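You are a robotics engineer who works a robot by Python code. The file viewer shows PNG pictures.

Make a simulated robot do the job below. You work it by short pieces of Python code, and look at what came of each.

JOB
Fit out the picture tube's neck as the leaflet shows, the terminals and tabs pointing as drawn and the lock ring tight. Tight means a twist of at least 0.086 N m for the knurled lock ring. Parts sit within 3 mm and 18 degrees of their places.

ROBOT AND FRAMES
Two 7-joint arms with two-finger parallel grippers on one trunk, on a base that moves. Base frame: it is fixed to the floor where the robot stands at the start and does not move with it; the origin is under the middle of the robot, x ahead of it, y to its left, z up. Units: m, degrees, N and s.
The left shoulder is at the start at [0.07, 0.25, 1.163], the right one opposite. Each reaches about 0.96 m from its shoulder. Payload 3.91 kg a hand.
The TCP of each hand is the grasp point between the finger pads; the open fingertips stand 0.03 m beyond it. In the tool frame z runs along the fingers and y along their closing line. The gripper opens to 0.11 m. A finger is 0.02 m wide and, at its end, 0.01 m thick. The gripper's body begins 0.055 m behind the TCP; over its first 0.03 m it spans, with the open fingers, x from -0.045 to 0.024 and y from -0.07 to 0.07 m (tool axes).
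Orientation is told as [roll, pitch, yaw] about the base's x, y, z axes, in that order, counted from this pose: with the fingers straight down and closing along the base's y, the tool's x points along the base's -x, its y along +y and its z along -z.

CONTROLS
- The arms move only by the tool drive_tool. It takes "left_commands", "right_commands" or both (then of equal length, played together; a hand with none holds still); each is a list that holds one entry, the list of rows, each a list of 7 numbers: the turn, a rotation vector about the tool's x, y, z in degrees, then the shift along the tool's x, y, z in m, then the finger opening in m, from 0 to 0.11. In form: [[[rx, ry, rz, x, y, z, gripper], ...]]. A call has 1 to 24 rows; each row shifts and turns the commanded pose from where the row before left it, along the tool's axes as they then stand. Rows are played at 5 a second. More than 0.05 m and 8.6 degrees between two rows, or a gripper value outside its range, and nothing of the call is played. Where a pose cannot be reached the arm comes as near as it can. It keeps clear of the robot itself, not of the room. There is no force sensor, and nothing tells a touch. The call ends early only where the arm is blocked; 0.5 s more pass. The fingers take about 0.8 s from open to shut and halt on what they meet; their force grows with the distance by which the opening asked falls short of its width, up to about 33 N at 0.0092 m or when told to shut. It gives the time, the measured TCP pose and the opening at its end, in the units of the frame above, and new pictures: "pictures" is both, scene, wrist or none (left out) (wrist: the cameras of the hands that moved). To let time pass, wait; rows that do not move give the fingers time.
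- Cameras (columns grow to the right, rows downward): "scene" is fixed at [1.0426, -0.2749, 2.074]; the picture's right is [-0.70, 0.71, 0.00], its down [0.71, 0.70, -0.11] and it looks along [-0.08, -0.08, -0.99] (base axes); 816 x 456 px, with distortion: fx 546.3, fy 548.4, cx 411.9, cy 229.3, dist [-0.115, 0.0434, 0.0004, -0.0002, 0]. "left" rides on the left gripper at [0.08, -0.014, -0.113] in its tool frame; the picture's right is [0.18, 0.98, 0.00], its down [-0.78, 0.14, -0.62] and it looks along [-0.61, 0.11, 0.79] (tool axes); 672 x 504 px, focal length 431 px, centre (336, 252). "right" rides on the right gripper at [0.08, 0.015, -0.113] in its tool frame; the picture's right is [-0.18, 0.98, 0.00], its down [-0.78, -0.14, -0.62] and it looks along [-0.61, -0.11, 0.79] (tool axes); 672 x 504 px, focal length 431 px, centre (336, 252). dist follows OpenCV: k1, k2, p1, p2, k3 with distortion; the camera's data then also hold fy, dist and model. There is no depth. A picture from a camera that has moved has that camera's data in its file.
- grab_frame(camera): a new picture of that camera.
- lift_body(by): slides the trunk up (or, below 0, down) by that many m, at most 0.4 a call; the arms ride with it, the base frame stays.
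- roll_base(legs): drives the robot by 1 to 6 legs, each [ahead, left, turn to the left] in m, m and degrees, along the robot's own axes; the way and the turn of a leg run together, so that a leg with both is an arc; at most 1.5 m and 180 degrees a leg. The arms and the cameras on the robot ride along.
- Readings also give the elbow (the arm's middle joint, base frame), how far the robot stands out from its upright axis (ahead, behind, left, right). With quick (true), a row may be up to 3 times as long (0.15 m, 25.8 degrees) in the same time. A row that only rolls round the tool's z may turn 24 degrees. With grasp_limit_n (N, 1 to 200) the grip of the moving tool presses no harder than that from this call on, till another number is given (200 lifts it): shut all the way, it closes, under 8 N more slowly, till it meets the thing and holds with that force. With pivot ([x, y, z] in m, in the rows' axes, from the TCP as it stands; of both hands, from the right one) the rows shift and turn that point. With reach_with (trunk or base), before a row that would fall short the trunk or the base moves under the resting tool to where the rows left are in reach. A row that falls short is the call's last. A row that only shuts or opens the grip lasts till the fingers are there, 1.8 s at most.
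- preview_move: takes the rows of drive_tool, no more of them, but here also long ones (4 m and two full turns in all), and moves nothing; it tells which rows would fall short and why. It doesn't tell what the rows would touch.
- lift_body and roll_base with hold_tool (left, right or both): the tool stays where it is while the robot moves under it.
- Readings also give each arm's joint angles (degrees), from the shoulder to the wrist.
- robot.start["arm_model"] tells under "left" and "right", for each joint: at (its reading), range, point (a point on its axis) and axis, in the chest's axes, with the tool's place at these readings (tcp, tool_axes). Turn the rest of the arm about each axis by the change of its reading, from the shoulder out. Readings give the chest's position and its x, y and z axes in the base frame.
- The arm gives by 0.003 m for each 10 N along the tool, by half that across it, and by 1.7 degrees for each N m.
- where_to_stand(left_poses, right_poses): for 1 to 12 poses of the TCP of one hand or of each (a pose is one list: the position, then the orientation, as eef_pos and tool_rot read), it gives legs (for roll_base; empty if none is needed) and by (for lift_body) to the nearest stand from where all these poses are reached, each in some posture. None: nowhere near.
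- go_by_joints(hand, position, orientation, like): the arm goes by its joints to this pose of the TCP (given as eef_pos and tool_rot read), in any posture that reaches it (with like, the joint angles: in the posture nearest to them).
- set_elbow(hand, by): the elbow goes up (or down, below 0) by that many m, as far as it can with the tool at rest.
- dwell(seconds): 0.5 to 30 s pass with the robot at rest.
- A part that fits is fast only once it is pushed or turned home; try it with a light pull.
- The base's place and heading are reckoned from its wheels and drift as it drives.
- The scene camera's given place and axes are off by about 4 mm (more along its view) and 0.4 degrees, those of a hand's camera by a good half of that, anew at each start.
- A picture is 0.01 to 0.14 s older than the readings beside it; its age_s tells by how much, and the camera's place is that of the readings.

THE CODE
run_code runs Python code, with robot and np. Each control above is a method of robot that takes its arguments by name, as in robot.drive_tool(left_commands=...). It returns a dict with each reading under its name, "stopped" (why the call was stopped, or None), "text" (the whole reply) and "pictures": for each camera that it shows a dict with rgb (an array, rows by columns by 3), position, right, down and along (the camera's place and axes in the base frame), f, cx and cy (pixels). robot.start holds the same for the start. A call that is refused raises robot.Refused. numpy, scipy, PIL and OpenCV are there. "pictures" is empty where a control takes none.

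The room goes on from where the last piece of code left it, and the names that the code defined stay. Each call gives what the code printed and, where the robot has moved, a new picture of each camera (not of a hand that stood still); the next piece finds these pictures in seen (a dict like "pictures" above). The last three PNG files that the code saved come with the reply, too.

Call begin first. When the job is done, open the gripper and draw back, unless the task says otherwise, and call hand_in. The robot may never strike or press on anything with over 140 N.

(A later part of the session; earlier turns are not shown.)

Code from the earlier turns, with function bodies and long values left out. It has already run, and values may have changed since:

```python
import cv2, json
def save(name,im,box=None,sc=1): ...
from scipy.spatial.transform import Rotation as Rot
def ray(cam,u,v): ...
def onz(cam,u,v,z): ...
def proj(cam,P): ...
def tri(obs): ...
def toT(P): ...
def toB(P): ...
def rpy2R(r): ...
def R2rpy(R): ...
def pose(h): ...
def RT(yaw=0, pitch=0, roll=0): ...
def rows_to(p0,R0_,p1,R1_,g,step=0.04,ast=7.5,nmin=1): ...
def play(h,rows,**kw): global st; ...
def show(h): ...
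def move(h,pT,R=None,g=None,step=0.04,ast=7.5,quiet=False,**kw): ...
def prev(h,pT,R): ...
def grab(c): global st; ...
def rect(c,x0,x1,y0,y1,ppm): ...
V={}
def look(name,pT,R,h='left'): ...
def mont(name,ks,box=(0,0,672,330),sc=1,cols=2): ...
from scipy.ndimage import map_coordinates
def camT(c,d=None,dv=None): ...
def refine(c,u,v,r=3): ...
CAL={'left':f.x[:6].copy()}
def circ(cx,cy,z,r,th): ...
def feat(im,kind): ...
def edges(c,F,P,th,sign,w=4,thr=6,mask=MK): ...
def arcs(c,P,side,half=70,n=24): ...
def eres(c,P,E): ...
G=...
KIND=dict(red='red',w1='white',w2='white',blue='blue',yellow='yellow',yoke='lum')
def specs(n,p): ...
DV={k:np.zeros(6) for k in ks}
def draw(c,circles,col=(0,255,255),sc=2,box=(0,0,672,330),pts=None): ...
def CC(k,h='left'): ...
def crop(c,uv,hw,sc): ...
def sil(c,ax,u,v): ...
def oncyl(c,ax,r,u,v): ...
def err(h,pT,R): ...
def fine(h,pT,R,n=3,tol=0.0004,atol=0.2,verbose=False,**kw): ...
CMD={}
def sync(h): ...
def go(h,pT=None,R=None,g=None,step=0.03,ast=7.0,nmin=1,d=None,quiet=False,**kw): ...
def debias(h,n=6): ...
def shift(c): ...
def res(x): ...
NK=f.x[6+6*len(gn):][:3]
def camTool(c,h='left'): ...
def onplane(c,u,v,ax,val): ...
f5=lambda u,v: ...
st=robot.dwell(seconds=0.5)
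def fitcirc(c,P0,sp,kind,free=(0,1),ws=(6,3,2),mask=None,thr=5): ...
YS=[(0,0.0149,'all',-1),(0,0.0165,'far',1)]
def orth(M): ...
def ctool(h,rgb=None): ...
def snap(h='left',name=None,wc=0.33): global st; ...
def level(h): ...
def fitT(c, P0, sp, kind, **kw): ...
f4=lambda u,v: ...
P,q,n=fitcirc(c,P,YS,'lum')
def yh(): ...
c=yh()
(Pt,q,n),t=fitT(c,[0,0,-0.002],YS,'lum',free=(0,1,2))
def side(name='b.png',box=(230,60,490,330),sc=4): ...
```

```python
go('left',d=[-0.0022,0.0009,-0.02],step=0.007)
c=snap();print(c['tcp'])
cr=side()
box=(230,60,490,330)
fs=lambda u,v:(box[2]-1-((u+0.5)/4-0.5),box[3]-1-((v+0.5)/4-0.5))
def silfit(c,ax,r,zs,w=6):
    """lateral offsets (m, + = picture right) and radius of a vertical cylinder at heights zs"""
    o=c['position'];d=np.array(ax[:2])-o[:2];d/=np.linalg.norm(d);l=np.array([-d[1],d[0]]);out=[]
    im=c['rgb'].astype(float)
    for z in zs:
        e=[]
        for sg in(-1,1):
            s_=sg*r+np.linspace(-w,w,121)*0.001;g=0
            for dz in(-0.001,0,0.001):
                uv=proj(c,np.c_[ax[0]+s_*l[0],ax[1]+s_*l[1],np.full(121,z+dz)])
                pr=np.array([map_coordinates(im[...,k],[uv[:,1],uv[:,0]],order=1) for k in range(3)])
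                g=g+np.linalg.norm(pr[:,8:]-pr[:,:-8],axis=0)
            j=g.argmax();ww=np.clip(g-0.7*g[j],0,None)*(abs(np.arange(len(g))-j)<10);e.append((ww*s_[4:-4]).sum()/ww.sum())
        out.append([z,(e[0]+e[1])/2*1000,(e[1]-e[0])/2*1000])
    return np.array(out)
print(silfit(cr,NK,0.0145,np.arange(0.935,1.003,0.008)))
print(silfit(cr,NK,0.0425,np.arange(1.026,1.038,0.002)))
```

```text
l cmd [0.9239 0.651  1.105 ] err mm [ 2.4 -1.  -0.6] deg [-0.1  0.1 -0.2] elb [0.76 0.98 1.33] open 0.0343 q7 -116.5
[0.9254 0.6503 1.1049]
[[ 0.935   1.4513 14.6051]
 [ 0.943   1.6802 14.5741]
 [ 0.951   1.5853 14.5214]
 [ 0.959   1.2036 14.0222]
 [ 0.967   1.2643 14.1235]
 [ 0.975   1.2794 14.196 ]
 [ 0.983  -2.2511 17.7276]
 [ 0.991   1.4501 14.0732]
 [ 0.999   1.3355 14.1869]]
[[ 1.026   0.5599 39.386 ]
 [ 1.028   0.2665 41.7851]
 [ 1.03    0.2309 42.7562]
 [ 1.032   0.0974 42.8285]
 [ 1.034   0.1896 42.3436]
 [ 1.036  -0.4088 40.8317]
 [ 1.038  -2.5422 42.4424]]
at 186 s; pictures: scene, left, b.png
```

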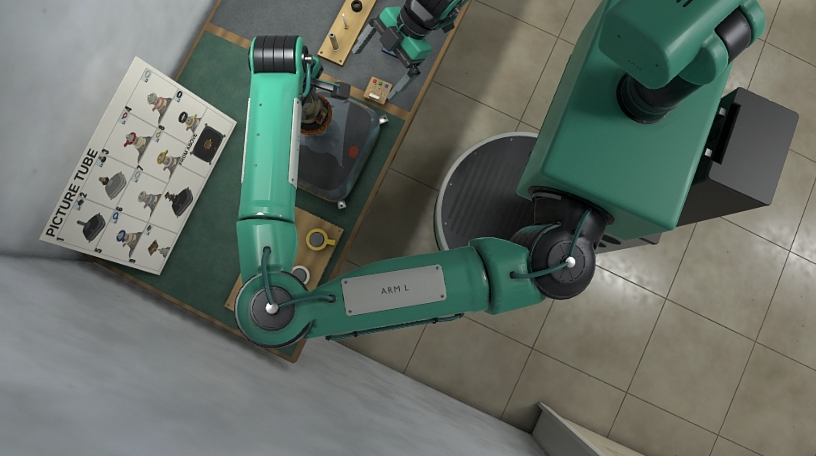

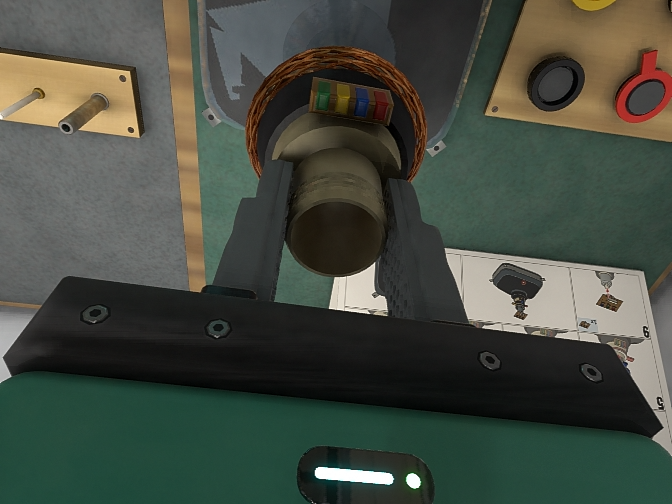

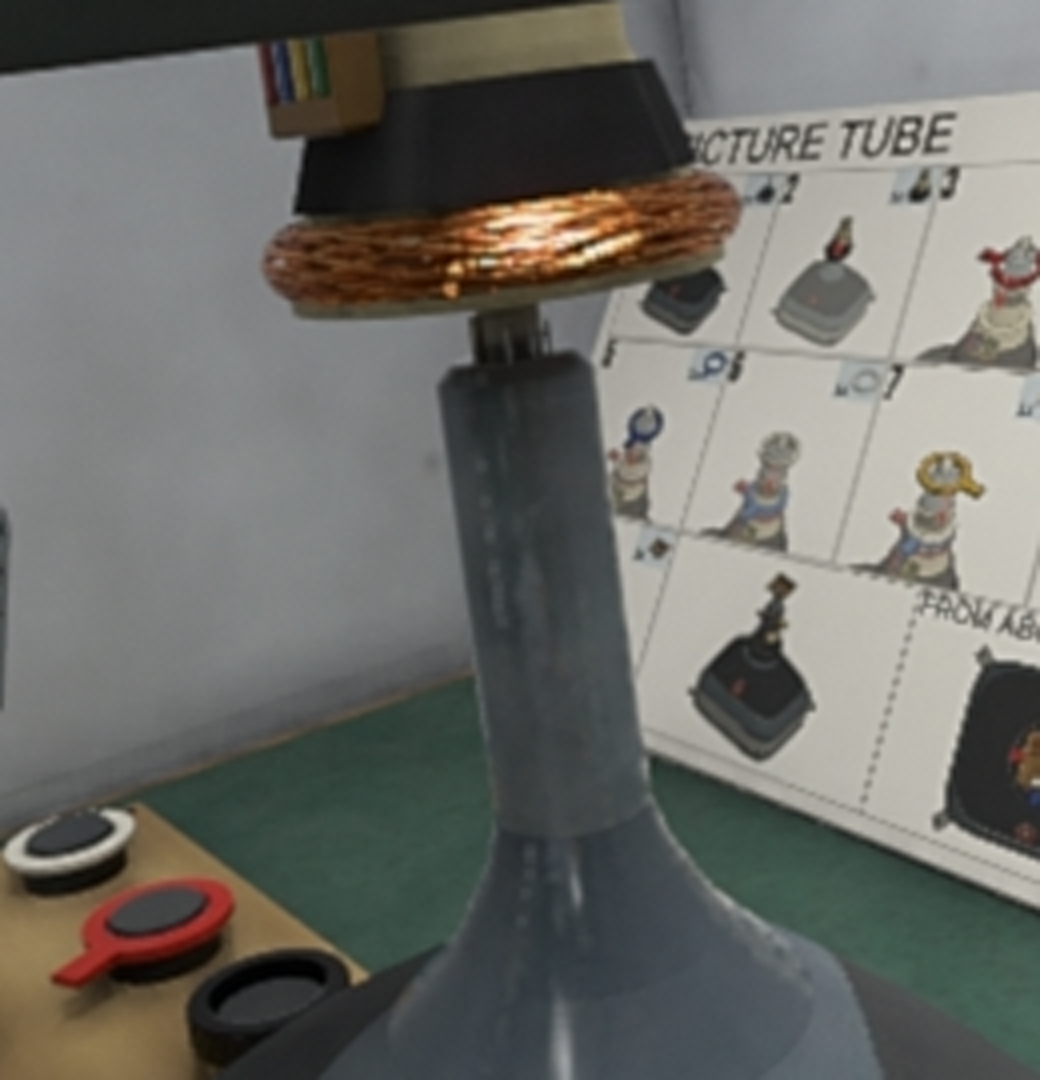

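```python
def tshift(ref,c,box,m=14,up=4):
    def pre(im):
        g=cv2.GaussianBlur(im.astype(np.float32),(0,0),0.7);g=np.log(g+12);return g-cv2.GaussianBlur(g,(0,0),5)
    x0,y0,x1,y1=box
    t=cv2.resize(pre(ref['rgb'])[y0:y1,x0:x1],None,fx=up,fy=up,interpolation=cv2.INTER_CUBIC)
    a=cv2.resize(pre(c['rgb'])[y0-m:y1+m,x0-m:x1+m],None,fx=up,fy=up,interpolation=cv2.INTER_CUBIC)
    r=cv2.matchTemplate(a,t,cv2.TM_CCOEFF_NORMED);y,x=np.unravel_index(r.argmax(),r.shape);return np.array([x/up-m,y/up-m,round(float(r.max()),2)])
ref=c;TB=(305,60,400,128)
go('left',d=[-0.0007,0.0004,-0.025],step=0.006)
def down(n,dz,lim=0.0025,sl=1.5,box=TB,step=0.003):
    for i in range(n):
        go('left',d=[0,0,-dz],step=step,quiet=True);c=snap()
        e=c['tcp']-CMD['left'][0];sh=tshift(ref,c,box)
        print('z %.4f'%CMD['left'][0][2],'err',(e*1000).round(1),'rot',err('left',*CMD['left'])[1].round(1),'tcp',c['tcp'],'slip',sh,st['left_opening'])
        if st['stopped'] or e[2]>lim or np.abs(sh[:2]).max()>sl: print('contact');break
    return c
c=down(8,0.006)
cr=side()
print(silfit(cr,NK,0.0145,np.arange(0.925,0.945,0.004)))
```

```text
l cmd [0.9232 0.6514 1.08  ] err mm [ 2.6 -1.2 -0.6] deg [-0.1  0.  -0.3] elb [0.76 0.98 1.32] open 0.0343 q7 -116.2
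z 1.0740 err [ 1.7  0.5 -0.2] rot [-0.1  0.  -0.3] tcp [0.9249 0.6518 1.0738] slip [0.   0.   0.96] 0.0343
z 1.0680 err [ 1.5 -0.6 -0.1] rot [-0.1  0.  -0.3] tcp [0.9247 0.6508 1.0679] slip [0.   0.   0.95] 0.0343
z 1.0620 err [ 0.9  0.1 -0.3] rot [-0.1  0.  -0.3] tcp [0.9241 0.6514 1.0617] slip [0.   0.   0.96] 0.0343
z 1.0560 err [ 1.5  0.3 -0.1] rot [-0.2  0.1 -0.3] tcp [0.9248 0.6517 1.0559] slip [0.   0.   0.97] 0.0343
z 1.0500 err [1.6 0.3 0.4] rot [-0.2  0.3 -0.4] tcp [0.9249 0.6516 1.0504] slip [0.   0.   0.96] 0.0343
z 1.0440 err [ 1.3 -0.1  1.3] rot [-0.4  0.  -0.3] tcp [0.9246 0.6512 1.0453] slip [0.   0.   0.97] 0.0343
z 1.0380 err [ 1.3 -0.1  0.3] rot [-0.2  0.1 -0.2] tcp [0.9246 0.6513 1.0383] slip [0.   0.   0.97] 0.0343
z 1.0320 err [ 1.2 -0.9 -0.4] rot [-0.2  0.2 -0.2] tcp [0.9245 0.6505 1.0316] slip [0.   0.   0.96] 0.0343
[[ 0.925   0.7333 14.613 ]
 [ 0.929   0.7102 14.3542]
 [ 0.933   0.8985 13.9957]
 [ 0.937   0.8769 14.1252]
 [ 0.941   4.1904 14.648 ]]
at 200 s; pictures: scene, left, b.png
```

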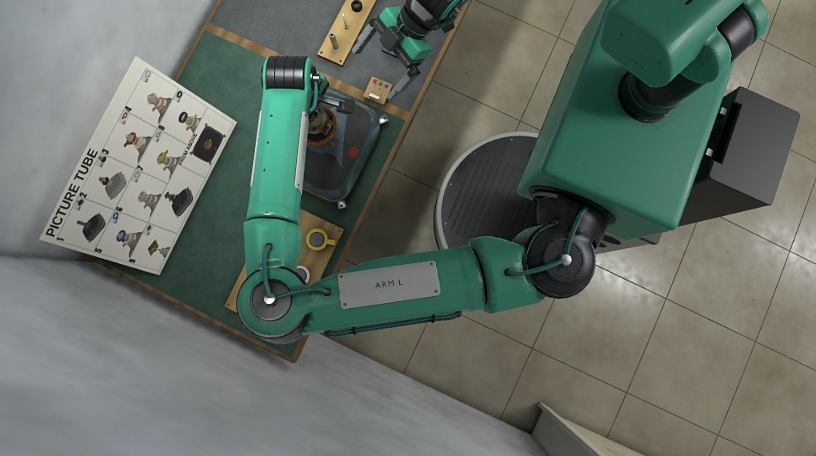

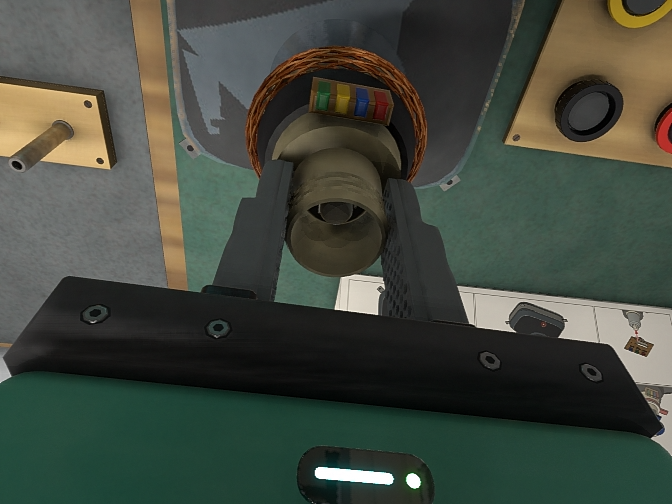

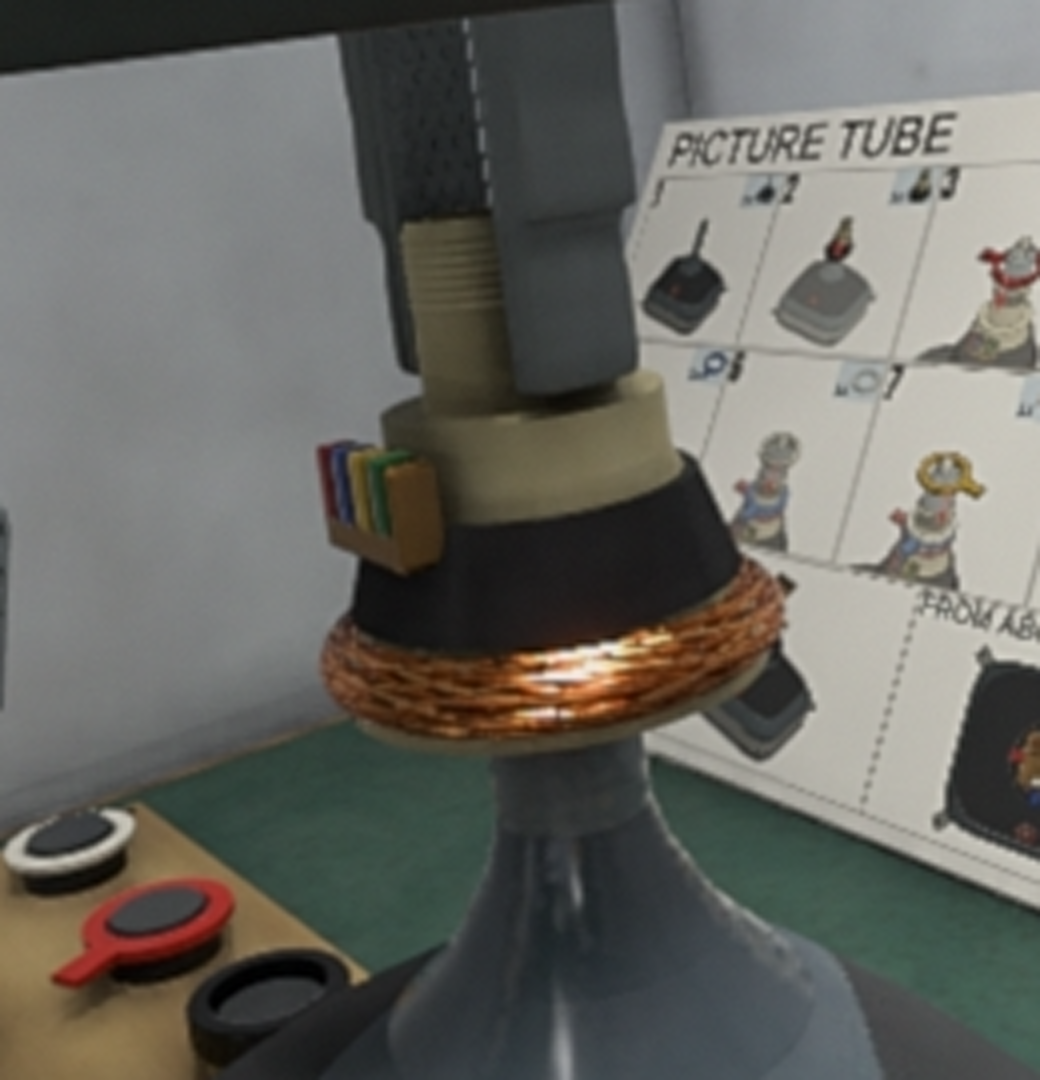

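```python
c=down(6,0.007)
if (c['tcp']-CMD['left'][0])[2]<0.0025: c=down(9,0.003,lim=0.002)
cr=side()
```

```text
z 1.0250 err [ 1.3 -0.5 -0.1] rot [-0.2  0.2 -0.2] tcp [0.9245 0.6509 1.0249] slip [0.   0.   0.97] 0.0343
z 1.0180 err [ 1.3  0.2 -0.4] rot [-0.2  0.1 -0.2] tcp [0.9246 0.6516 1.0176] slip [0.   0.   0.96] 0.0343
z 1.0110 err [1.1 0.2 0.3] rot [-0.3  0.2 -0.2] tcp [0.9243 0.6516 1.0113] slip [0.   0.   0.96] 0.0343
z 1.0040 err [1.4 0.1 0.4] rot [-0.3  0.2 -0.2] tcp [0.9246 0.6515 1.0044] slip [0.   0.   0.96] 0.0343
z 0.9970 err [ 1.1 -0.4  1. ] rot [-0.2  0.1 -0.2] tcp [0.9244 0.6509 0.998 ] slip [0.   0.   0.96] 0.0343
z 0.9900 err [ 1.5 -0.1  0.7] rot [-0.2  0.2 -0.2] tcp [0.9248 0.6513 0.9907] slip [0.   0.   0.96] 0.0343
z 0.9870 err [ 2.5 -1.1  1.4] rot [-0.2  0.2 -0.2] tcp [0.9257 0.6503 0.9884] slip [0.   0.   0.96] 0.0343
z 0.9840 err [ 1.2 -0.8  0.8] rot [-0.2  0.2 -0.1] tcp [0.9244 0.6506 0.9848] slip [0.   0.   0.95] 0.0343
z 0.9810 err [ 0.7 -0.1  0.3] rot [-0.2  0.1 -0.1] tcp [0.9239 0.6513 0.9813] slip [0.   0.   0.95] 0.0343
z 0.9780 err [ 1.4 -0.   0.2] rot [ 0.1 -0.  -0.2] tcp [0.9247 0.6514 0.9782] slip [0.25 0.25 0.94] 0.0343
z 0.9750 err [ 2.1 -0.   3.3] rot [ 0.1 -0.  -0.2] tcp [0.9254 0.6514 0.9783] slip [0.25 0.25 0.94] 0.0343
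contact
at 215 s; pictures: scene, left, b.png
```

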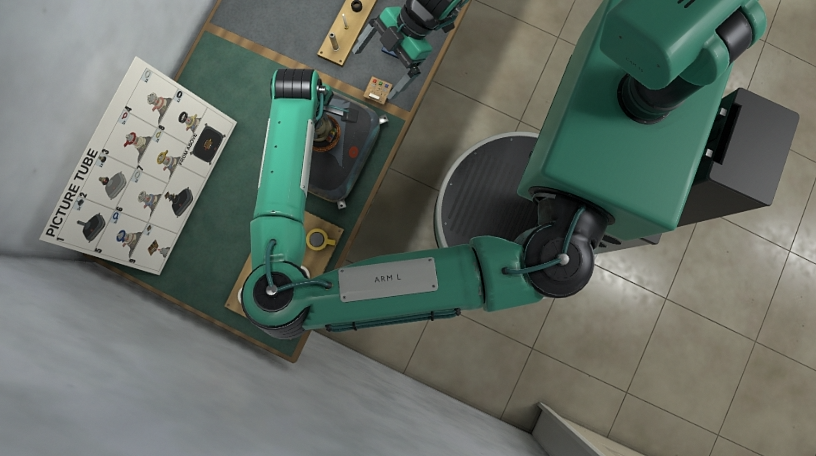

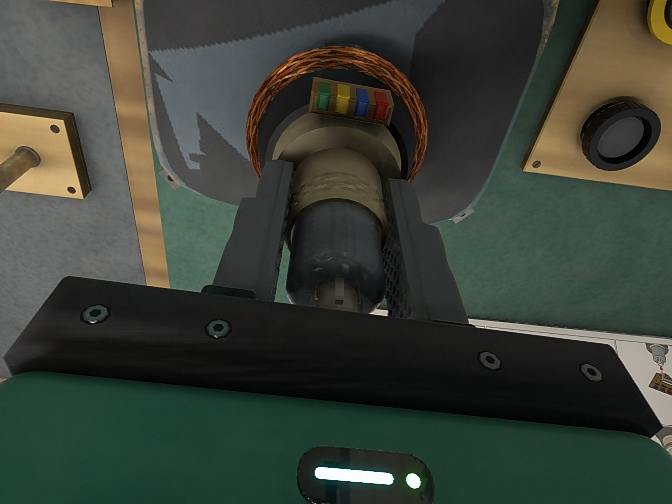

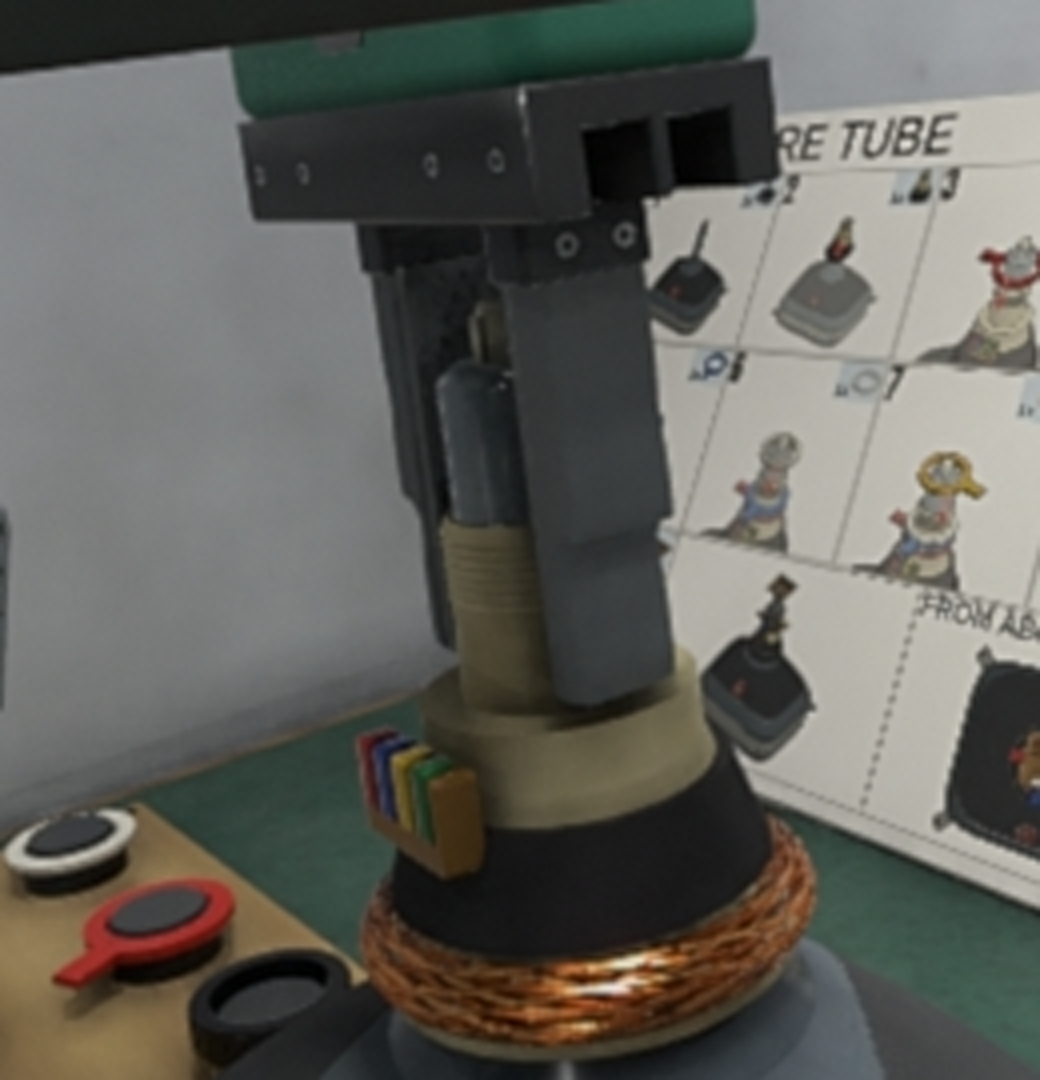

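```python
cseat=c;rseat=cr
def state(tag=''):
    c=snap();cr=snap('right');e=c['tcp']-CMD['left'][0]
    print(tag,'cmd z %.4f'%CMD['left'][0][2],'err',(e*1000).round(1),'rot',err('left',*CMD['left'])[1].round(1),'slip',tshift(ref,c,TB),'yoke in side view',tshift(rseat,cr,(280,75,405,150)),'neck',tshift(rseat,cr,(250,20,440,55),m=6))
    return c
state()
for dz in(-0.002,-0.002,0.004,0.003,0.002,0.002):
    go('left',d=[0,0,dz],step=0.001,quiet=True);state()
```

```text
cmd z 0.9750 err [ 2.1 -0.   3.3] rot [ 0.1 -0.  -0.2] slip [0.25 0.25 0.94] yoke in side view [0.   0.   0.98] neck [0.   0.   0.99]
 cmd z 0.9730 err [ 2.2 -0.   5.3] rot [ 0.1 -0.  -0.2] slip [0.25 0.25 0.94] yoke in side view [-0.25  0.    0.98] neck [-0.25  0.    0.99]
 cmd z 0.9710 err [ 2.2 -0.   7.3] rot [ 0.1 -0.  -0.2] slip [0.25 0.25 0.94] yoke in side view [0.   0.   0.98] neck [0.   0.   0.99]
 cmd z 0.9750 err [ 2.2 -0.   3.3] rot [ 0.1 -0.  -0.2] slip [0.25 0.25 0.94] yoke in side view [ 0.25 -0.25  0.98] neck [ 0.25 -0.25  0.99]
 cmd z 0.9780 err [ 1.5 -0.   0.2] rot [ 0.1 -0.  -0.2] slip [0.25 0.25 0.94] yoke in side view [ 0.25 -0.25  0.98] neck [ 0.25 -0.25  0.99]
 cmd z 0.9800 err [ 1.5 -0.  -1.2] rot [ 0.1 -0.  -0.2] slip [0.25 0.25 0.94] yoke in side view [0.5  0.   0.97] neck [ 0.5  -0.25  0.99]
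 cmd z 0.9820 err [ 2.2  0.  -3.7] rot [ 0.1 -0.  -0.2] slip [0.25 0.25 0.94] yoke in side view [1.   0.25 0.97] neck [1.   0.   0.99]
at 227 s; pictures: scene
```

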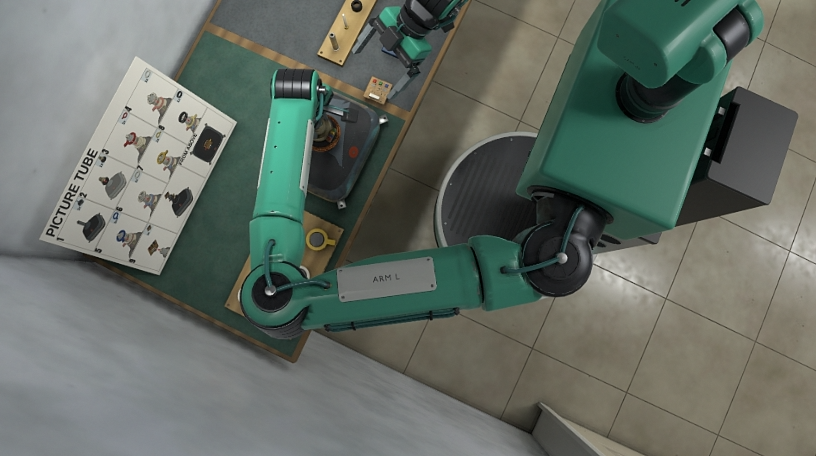

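```python
go('left',d=[0,0,-0.004],step=0.002)
go('left',g=0.07)
go('left',d=[0,0,0.08],step=0.015)
c=snap('left','yk1')
cr=side()
ZT=0.9767;ZS=ZT-0.0345
save('a.png',draw(c,[(NK[0],NK[1],NK[2],0.005),(NK[0],NK[1],ZT,0.0168),(NK[0],NK[1],ZS,0.025),(NK[0],NK[1],ZS,0.017),(NK[0],NK[1],ZT-0.078,0.0425)],sc=5,box=(230,0,450,210)))
```

```text
l cmd [0.9232 0.6514 0.978 ] err mm [ 2.  -0.4  1. ] deg [ 0.1 -0.  -0.2] elb [0.77 0.98 1.27] open 0.0343 q7 -115.3
l cmd [0.9232 0.6514 0.978 ] err mm [1.  0.8 1. ] deg [ 0.1 -0.1 -0.1] elb [0.77 0.97 1.27] open 0.0703 q7 -115.3
l cmd [0.9232 0.6514 1.058 ] err mm [3.4 1.9 0.1] deg [-0.  -0.1 -0.1] elb [0.76 0.98 1.31] open 0.0703 q7 -116.1
at 232 s; pictures: scene, left, b.png, a.png
```

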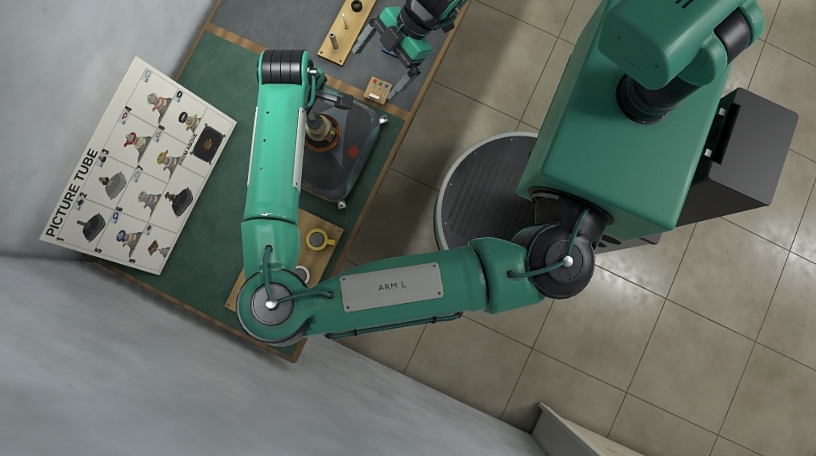

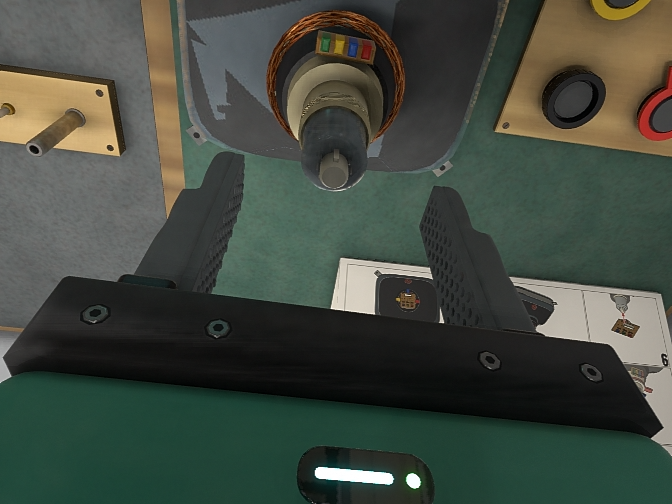

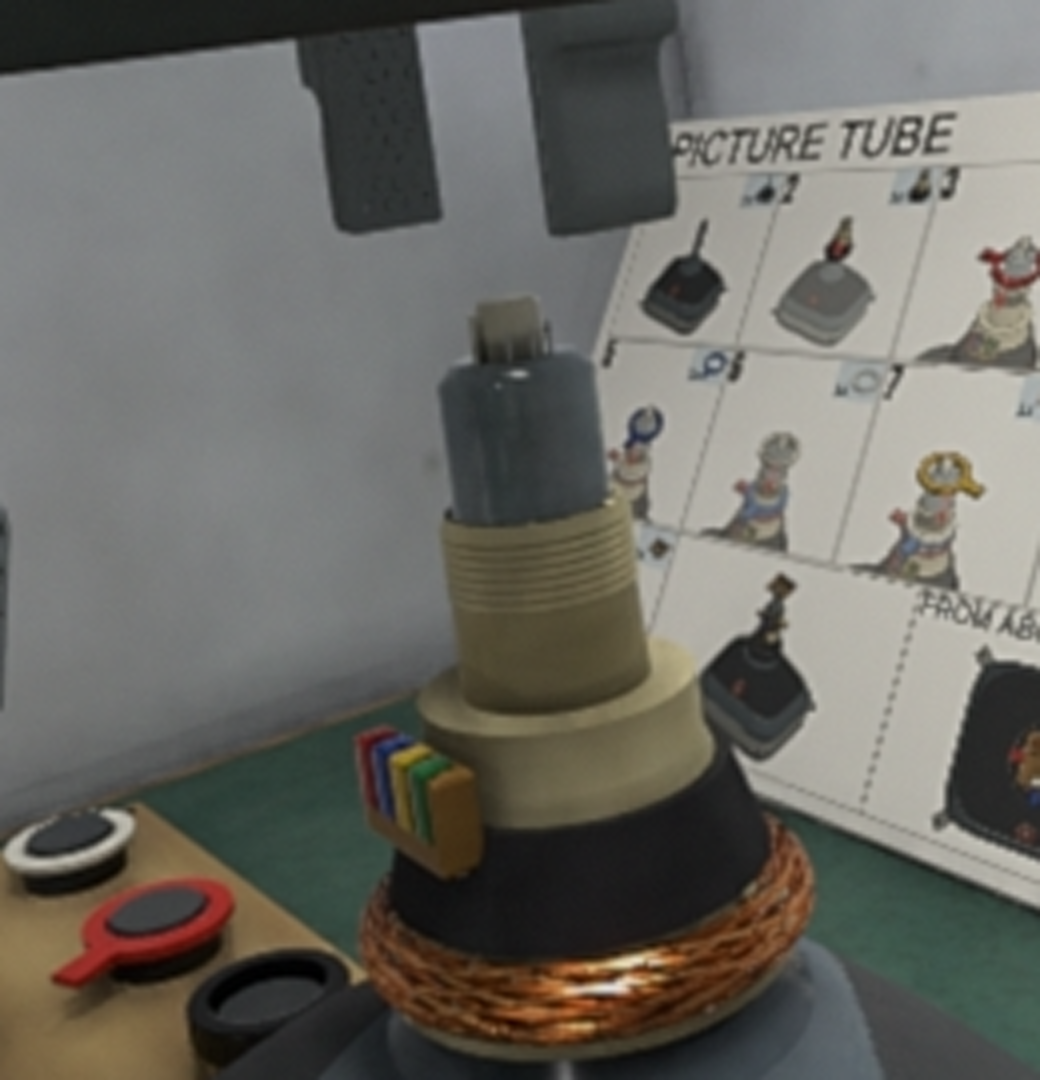

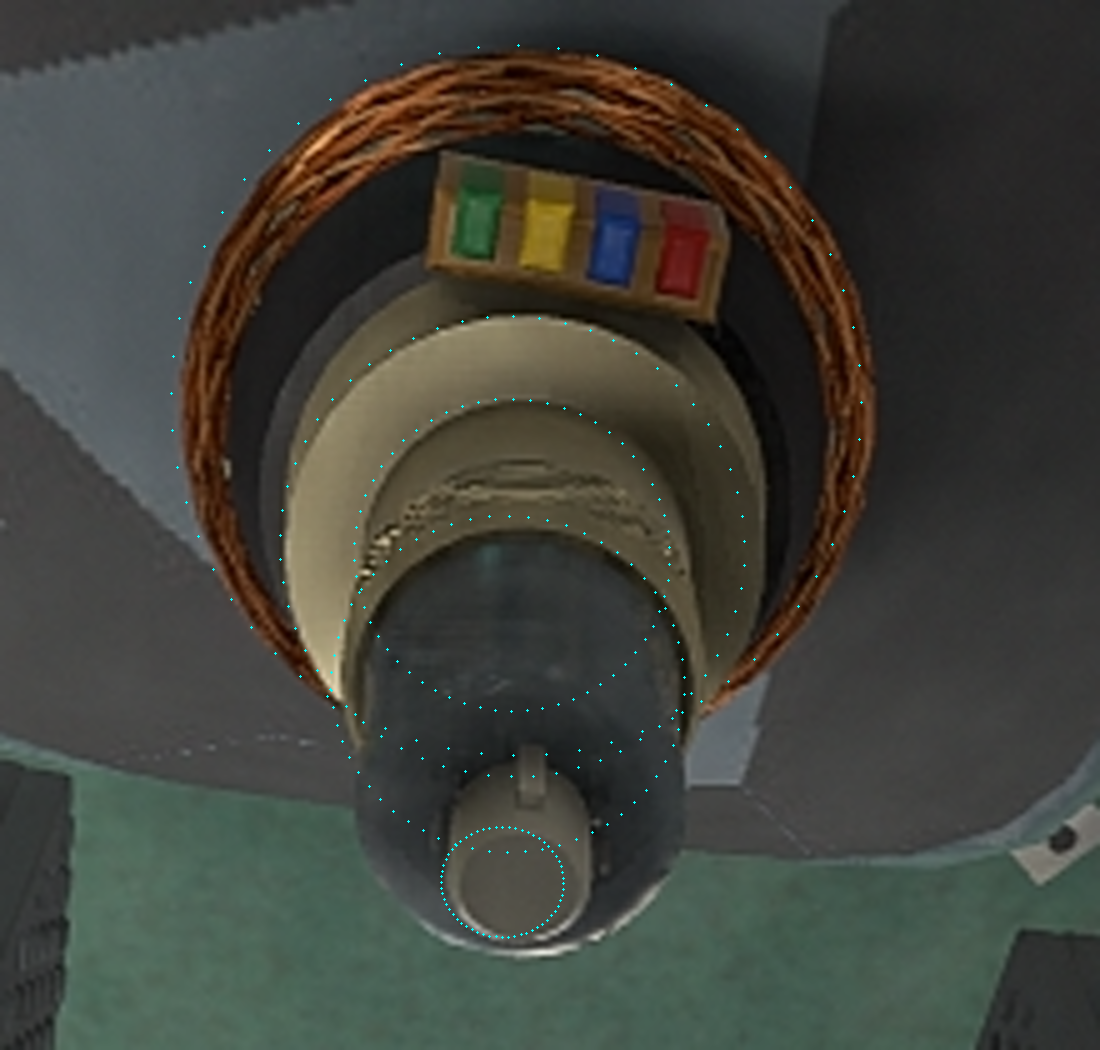

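```python
f5b=lambda u,v:(u/5+230-0.4,v/5-0.4)
a,b=onz(c,*f5b(427,265),ZS),onz(c,*f5b(715,320),ZS);print('terminals',np.degrees(np.arctan2(*(b-a)[1::-1]))+90)
CMD['left'][0]=CMD['left'][0]+[0.0014,0,0]
def tabdir(c,P,kind):
    F=feat(c['rgb'],kind);th=np.radians(np.arange(0,360,0.5));acc=0
    for r in(0.031,0.034,0.037):
        uv=proj(c,circ(P[0],P[1],P[2],r,th));acc=acc+map_coordinates(F,[uv[:,1],uv[:,0]],order=1)
    sm=np.convolve(np.r_[acc[-15:],acc,acc[:15]],np.ones(31)/31,'valid');j=sm.argmax()
    idx=(j+np.arange(-40,41))%720;w=acc[idx]>(sm[j]+np.median(acc[idx[np.r_[0:10,71:81]]]))/2
    return (j+np.arange(-40,41)[w].mean())*0.5%360
for n,kk in dict(red='def',blue='d',yellow='de').items(): print(n,[tabdir(camT(V[k],CAL['left'],DV[k]),G[n][:3],KIND[n]) for k in kk])
def travel(pT,R=None,h='left',step=0.02,ast=7,chunk=0.06,emax=1.075):
    global st
    p0,R0_=CMD[h];p0=p0.copy();pT=np.array(pT,float)
    if R is None: R=R0_
    rv=Rot.from_matrix(R0_.T@R).as_rotvec();n=int(max(1,np.ceil(np.linalg.norm(pT-p0)/chunk)))
    for i in range(1,n+1):
        go(h,p0+(pT-p0)*i/n,R0_@Rot.from_rotvec(rv*i/n).as_matrix(),step=step,ast=ast,quiet=True)
        if st['stopped']: raise RuntimeError('stopped')
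        for k in range(3):
            if toT(st[h+'_elbow'])[1]>emax:
                st=robot.set_elbow(hand=h,by=0.04);print(' elbow raised',toT(st[h+'_elbow']),err(h,*CMD[h]))
    go(h)
go('left',d=[0,0,0.02],quiet=True)
travel([0.95,0.80,1.06],RT(100))
travel([0.949,0.959,0.87],RT(196))
c=snap()
```

```text
terminals 176.5665354899553
red [np.float64(204.75), np.float64(205.0), np.float64(204.25)]
blue [np.float64(161.0)]
yellow [np.float64(194.0), np.float64(194.25)]
l cmd [0.95 0.8  1.06] err mm [0.7 0.9 0.7] deg [-0.4 -0.2  0. ] elb [0.69 1.06 1.31] open 0.0703 q7 -31.4
 elbow raised [0.6757 1.073  1.321 ] (array([ 0.0015, -0.0013, -0.0006]), array([-0.1332, -0.1492, -0.3   ]))
 elbow raised [0.6815 1.0636 1.335 ] (array([ 0.0019, -0.0004, -0.0012]), array([-0.4078,  0.061 , -0.3003]))
 elbow raised [0.6859 1.0657 1.3227] (array([ 0.0012,  0.0002, -0.0036]), array([-0.1171, -0.2937, -0.2003]))
 elbow raised [0.6947 1.0584 1.3132] (array([ 0.0032,  0.0005, -0.0014]), array([-0.138 , -0.2469, -0.4003]))
l cmd [0.949 0.959 0.87 ] err mm [ 3.4  0.2 -1.3] deg [-0.1 -0.2 -0.4] elb [0.69 1.06 1.31] open 0.0703 q7 41.1
at 248 s; pictures: scene, left
```

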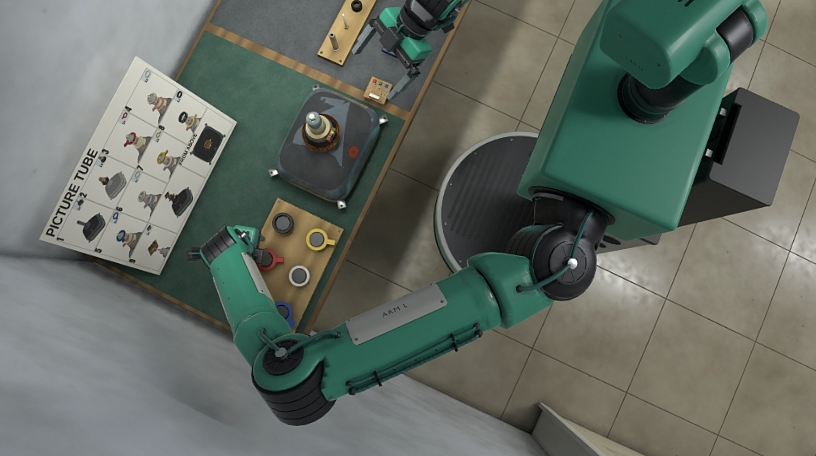

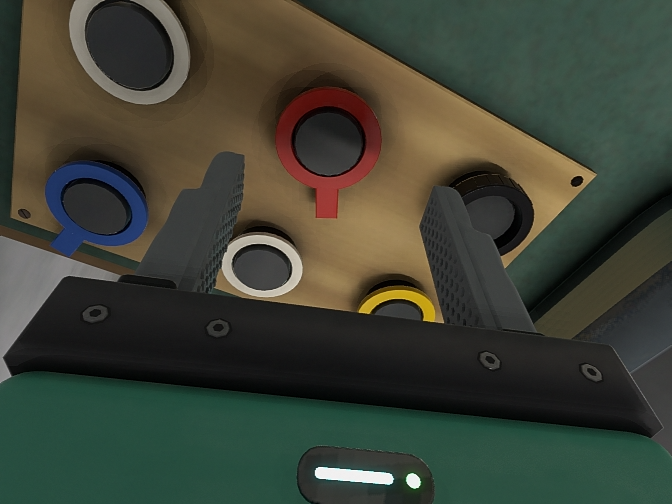

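```python
def RS(n):
    if n in('w1','w2'): return [(0,0.0244,'far',1,80),(0,0.018,'all',-1)]
    return [(0,0.0255,'far',1,80),(-0.0037,0.0255,'near',1,60),(0,0.018,'near',-1,80)]
def RSb(n):
    if n in('w1','w2'): return [(0,0.0244,'far',1,80),(0,0.018,'near',-1,80)]
    return RS(n)
def ringrel(n,free=(0,1),verbose=True):
    c=snap();P0=np.array(G[n][:3]);P,q,m=fitcirc(c,P0,RSb(n),KIND[n],free=free,ws=(9,4,2))
    if verbose: print(n,P,q,m,'rel mm',((P-c['tcp'])*1000).round(1))
    return c,P
go('left',[0.947,0.959,0.84],RT(204.7),step=0.015);level('left')
c,P=ringrel('red');ringrel('red',(0,1,2))
go('left',d=[*(P-c['tcp'])[:2],-0.018],step=0.01)
c,P=ringrel('red');c,P2=ringrel('red',(0,1,2))
save('a.png',draw(c,[(P2[0],P2[1],P2[2]+s_[0],s_[1]) for s_ in RS('red')],sc=4,box=(200,60,480,280)))
```

```text
l cmd [0.947 0.959 0.84 ] err mm [ 1.8  0.6 -1.3] deg [-0.4 -0.1 -0.4] elb [0.69 1.06 1.28] open 0.0703 q7 50.0
red [0.948  0.9601 0.7855] 0.27 69 rel mm [ -0.6   0.8 -53.6]
red [0.9482 0.9602 0.7858] 0.23 69 rel mm [ -0.5   0.9 -53.3]
l cmd [0.9464 0.9598 0.822 ] err mm [ 2.2 -0.3 -0.8] deg [-0.  -0.2 -0. ] elb [0.7  1.06 1.27] open 0.0703 q7 51.8
red [0.9499 0.9613 0.7855] 0.2 69 rel mm [  0.3   0.8 -35.2]
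red [0.9499 0.9612 0.7851] 0.19 69 rel mm [  0.2   0.7 -35.6]
at 253 s; pictures: scene, left, a.png
```

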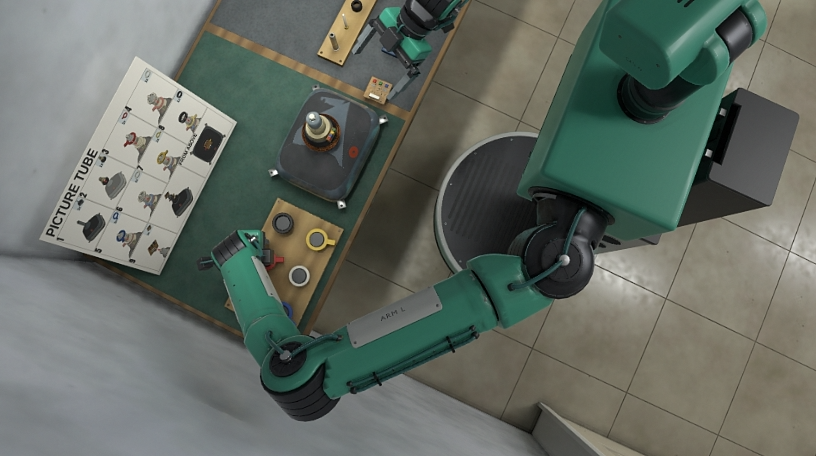

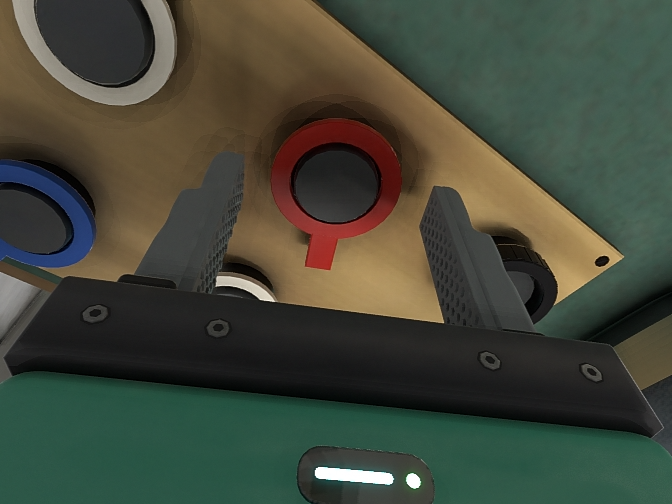

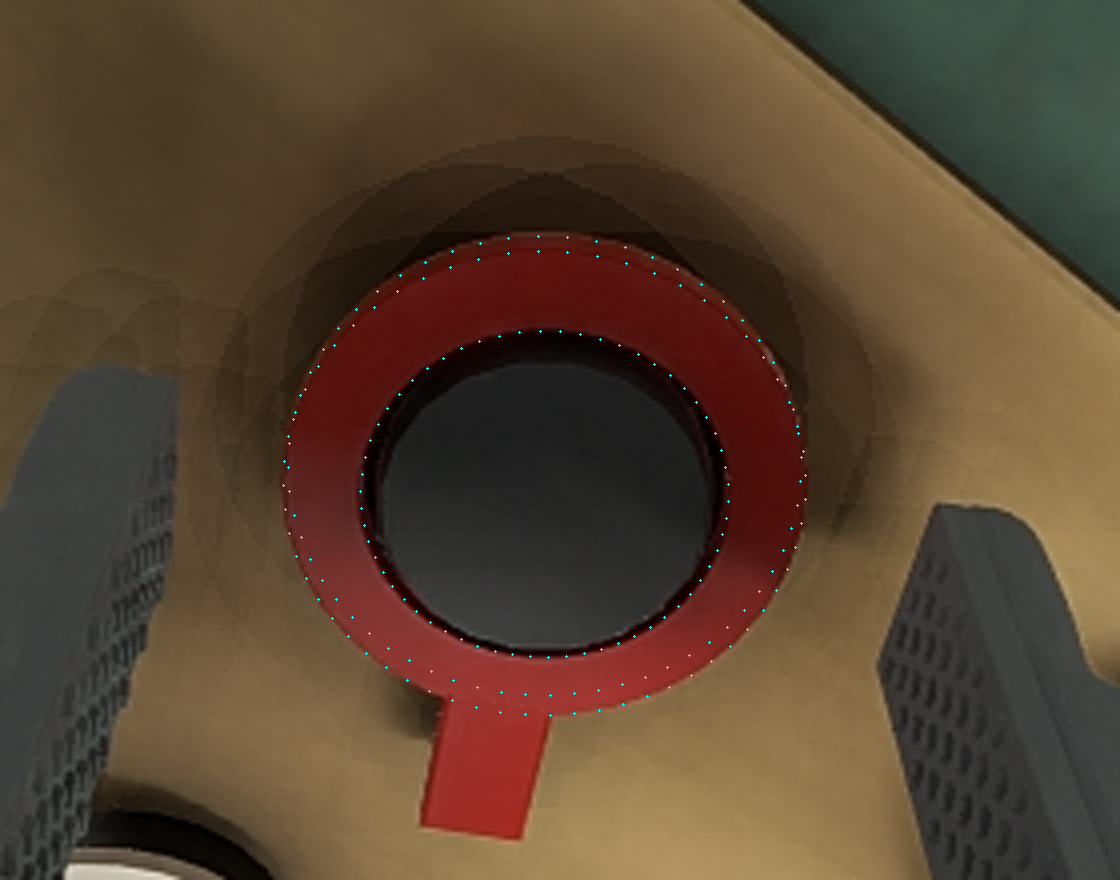

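```python
def inhand(n,z0=-0.0235,free=(0,1,2),c=None,verbose=True):
    if c is None: c=snap()
    (Pt,q,m),t=fitT(c,[0,0,z0],RSb(n),KIND[n],free=free,ws=(7,3,2))
    if verbose: print('in hand mm',(Pt*1000).round(1),q,m,'open',st['left_opening'])
    return c,Pt,t
go('left',d=[0.0002,0.0007,-0.012],step=0.006)
c,Pt,t=inhand('red')
go('left',g=0.0,grasp_limit_n=20);go('left',nmin=2,quiet=True)
c,Pt,t=inhand('red')
go('left',d=[0,0,0.012],step=0.004)
c,Pt,t=inhand('red')
go('left',d=[0,0,0.03],step=0.01)
c,Pt,t=inhand('red');print(tabdir(t,Pt,'red'))
save('a.png',draw(t,[(Pt[0],Pt[1],Pt[2]+s_[0],s_[1]) for s_ in RS('red')],sc=4,box=(200,80,480,300)))
```

```text
l cmd [0.9466 0.9605 0.81  ] err mm [ 3.6  0.5 -2.3] deg [-0.  -0.2 -0. ] elb [0.69 1.07 1.24] open 0.0703 q7 51.7
in hand mm [ -0.6  -0.2 -23.1] 0.18 69 open 0.0703
l cmd [0.9466 0.9605 0.81  ] err mm [ 2.9  0.5 -0.6] deg [ 0.2  0.2 -0. ] elb [0.69 1.07 1.25] open 0.0497 q7 51.6
in hand mm [ -1.1   0.3 -23.5] 0.2 68 open 0.0497
l cmd [0.9466 0.9605 0.822 ] err mm [ 2.8  0.4 -0.8] deg [ 0.2  0.2 -0. ] elb [0.67 1.08 1.23] open 0.0497 q7 52.4
in hand mm [ -1.1   0.3 -23.5] 0.19 68 open 0.0497
l cmd [0.9466 0.9605 0.852 ] err mm [ 1.7 -1.1 -1.1] deg [ 0.2  0.2 -0. ] elb [0.66 1.09 1.24] open 0.0497 q7 53.1
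in hand mm [ -0.9   0.4 -23.2] 0.17 67 open 0.0497
179.75
at 260 s; pictures: scene, left, a.png
```

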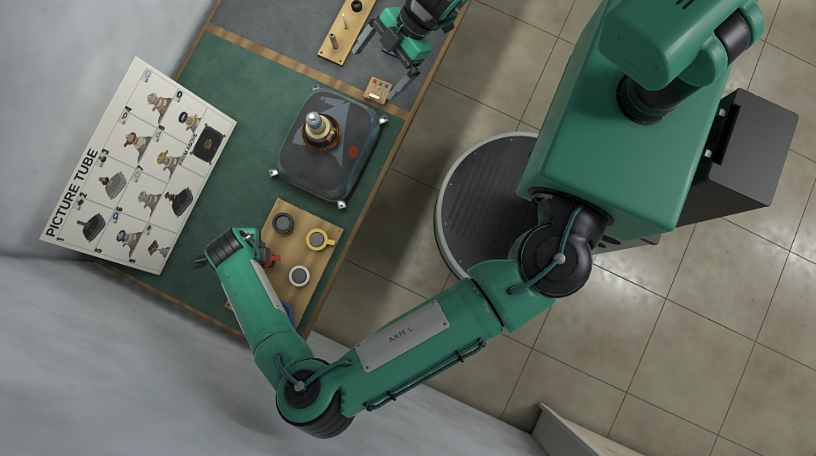

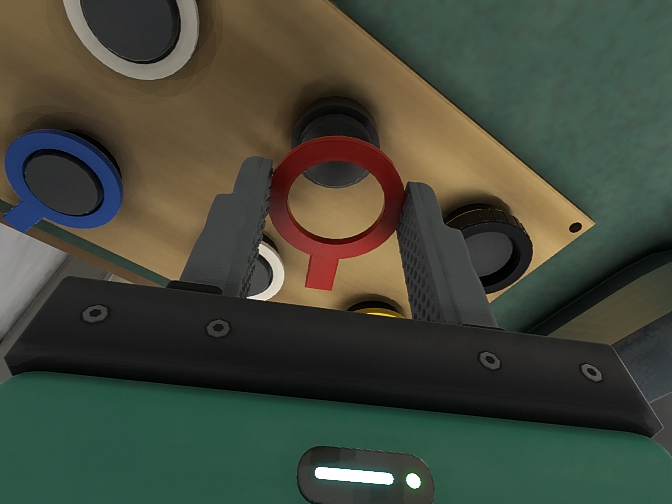

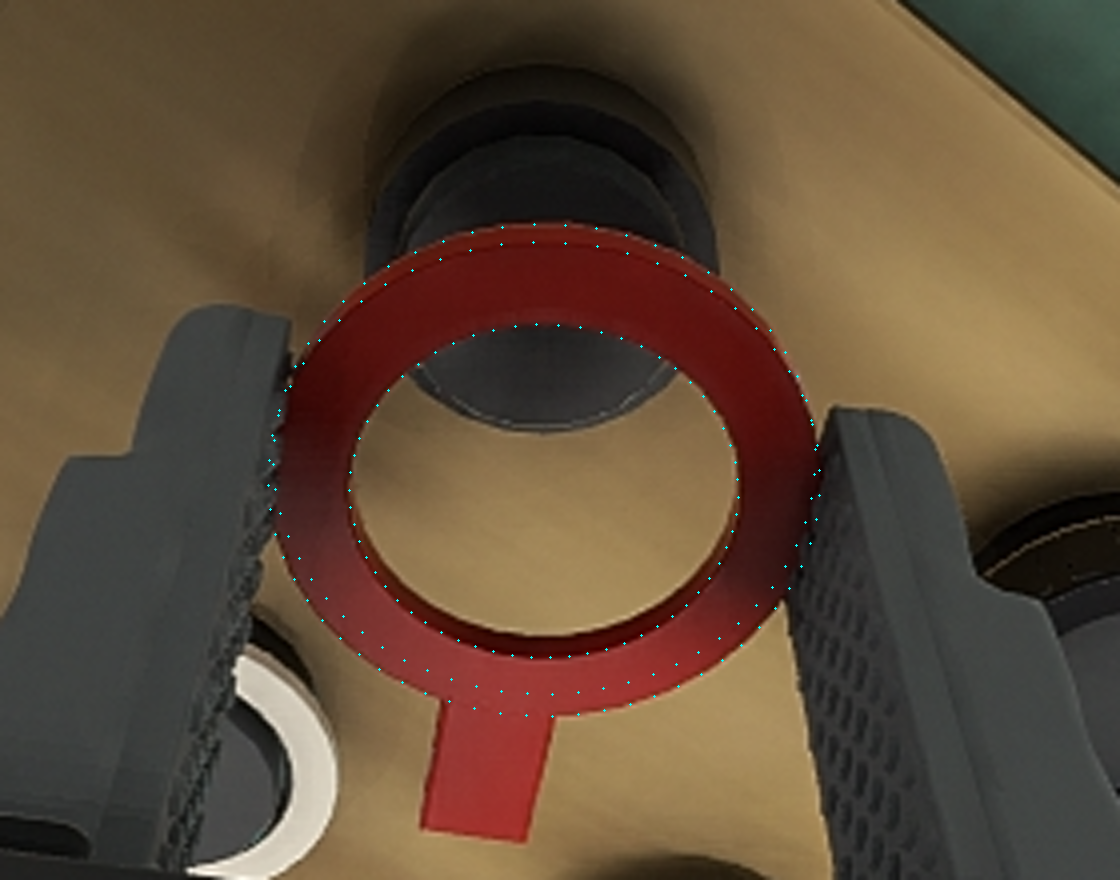

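```python
REF={'red':Pt.copy()}
print(st['robot x, y, heading'])
st=robot.roll_base(legs=[[0,-0.10,0]]);print(st['robot x, y, heading'],st['stopped'])
sync('left');sync('right');show('left');show('right')
go('left',d=[0,0,0.05],step=0.012)
c,Pt,t=inhand('red')
for n in('yellow','w1'): ringrel(n)
go('right',[0.841,0.503,1.03],RT(60,-45))
```

```text
[0.6035, -0.1726, -70.4]
[0.5061, -0.2032, -70.0] None
left T [0.9499 0.8597 0.8502] rpyT [  -0.1    0.  -155.3] open 0.0497 elbT [0.66  0.987 1.246] q [89.0, 56.5, -122.4, 85.6, -88.0, 56.8, 53.0]
right T [0.8397 0.4044 1.0327] rpyT [ -0.2 -44.9  60.3] open 0.1097 elbT [ 0.685 -0.046  1.026] q [44.8, 33.6, -57.1, 129.0, -132.0, 71.5, -162.2]
l cmd [0.9499 0.8597 0.9002] err mm [-1.3  1.3  1.2] deg [ 0.  0. -0.] elb [0.65 1.   1.27] open 0.0497 q7 53.2
in hand mm [ -0.6   0.4 -22.8] 0.27 68 open 0.0497
yellow [0.8551 0.8678 0.785 ] 0.41 16 rel mm [ -94.5    7.1 -115.8]
w1 [0.8606 0.9606 0.7849] 0.14 48 rel mm [ -89.    99.8 -115.9]
r cmd [0.841 0.503 1.03 ] err mm [ 1.3 -1.9  0.3] deg [-0.2 -0.   0.2] elb [0.74 0.05 1.02] open 0.1097 q7 -154.4
at 266 s; pictures: scene, left
```

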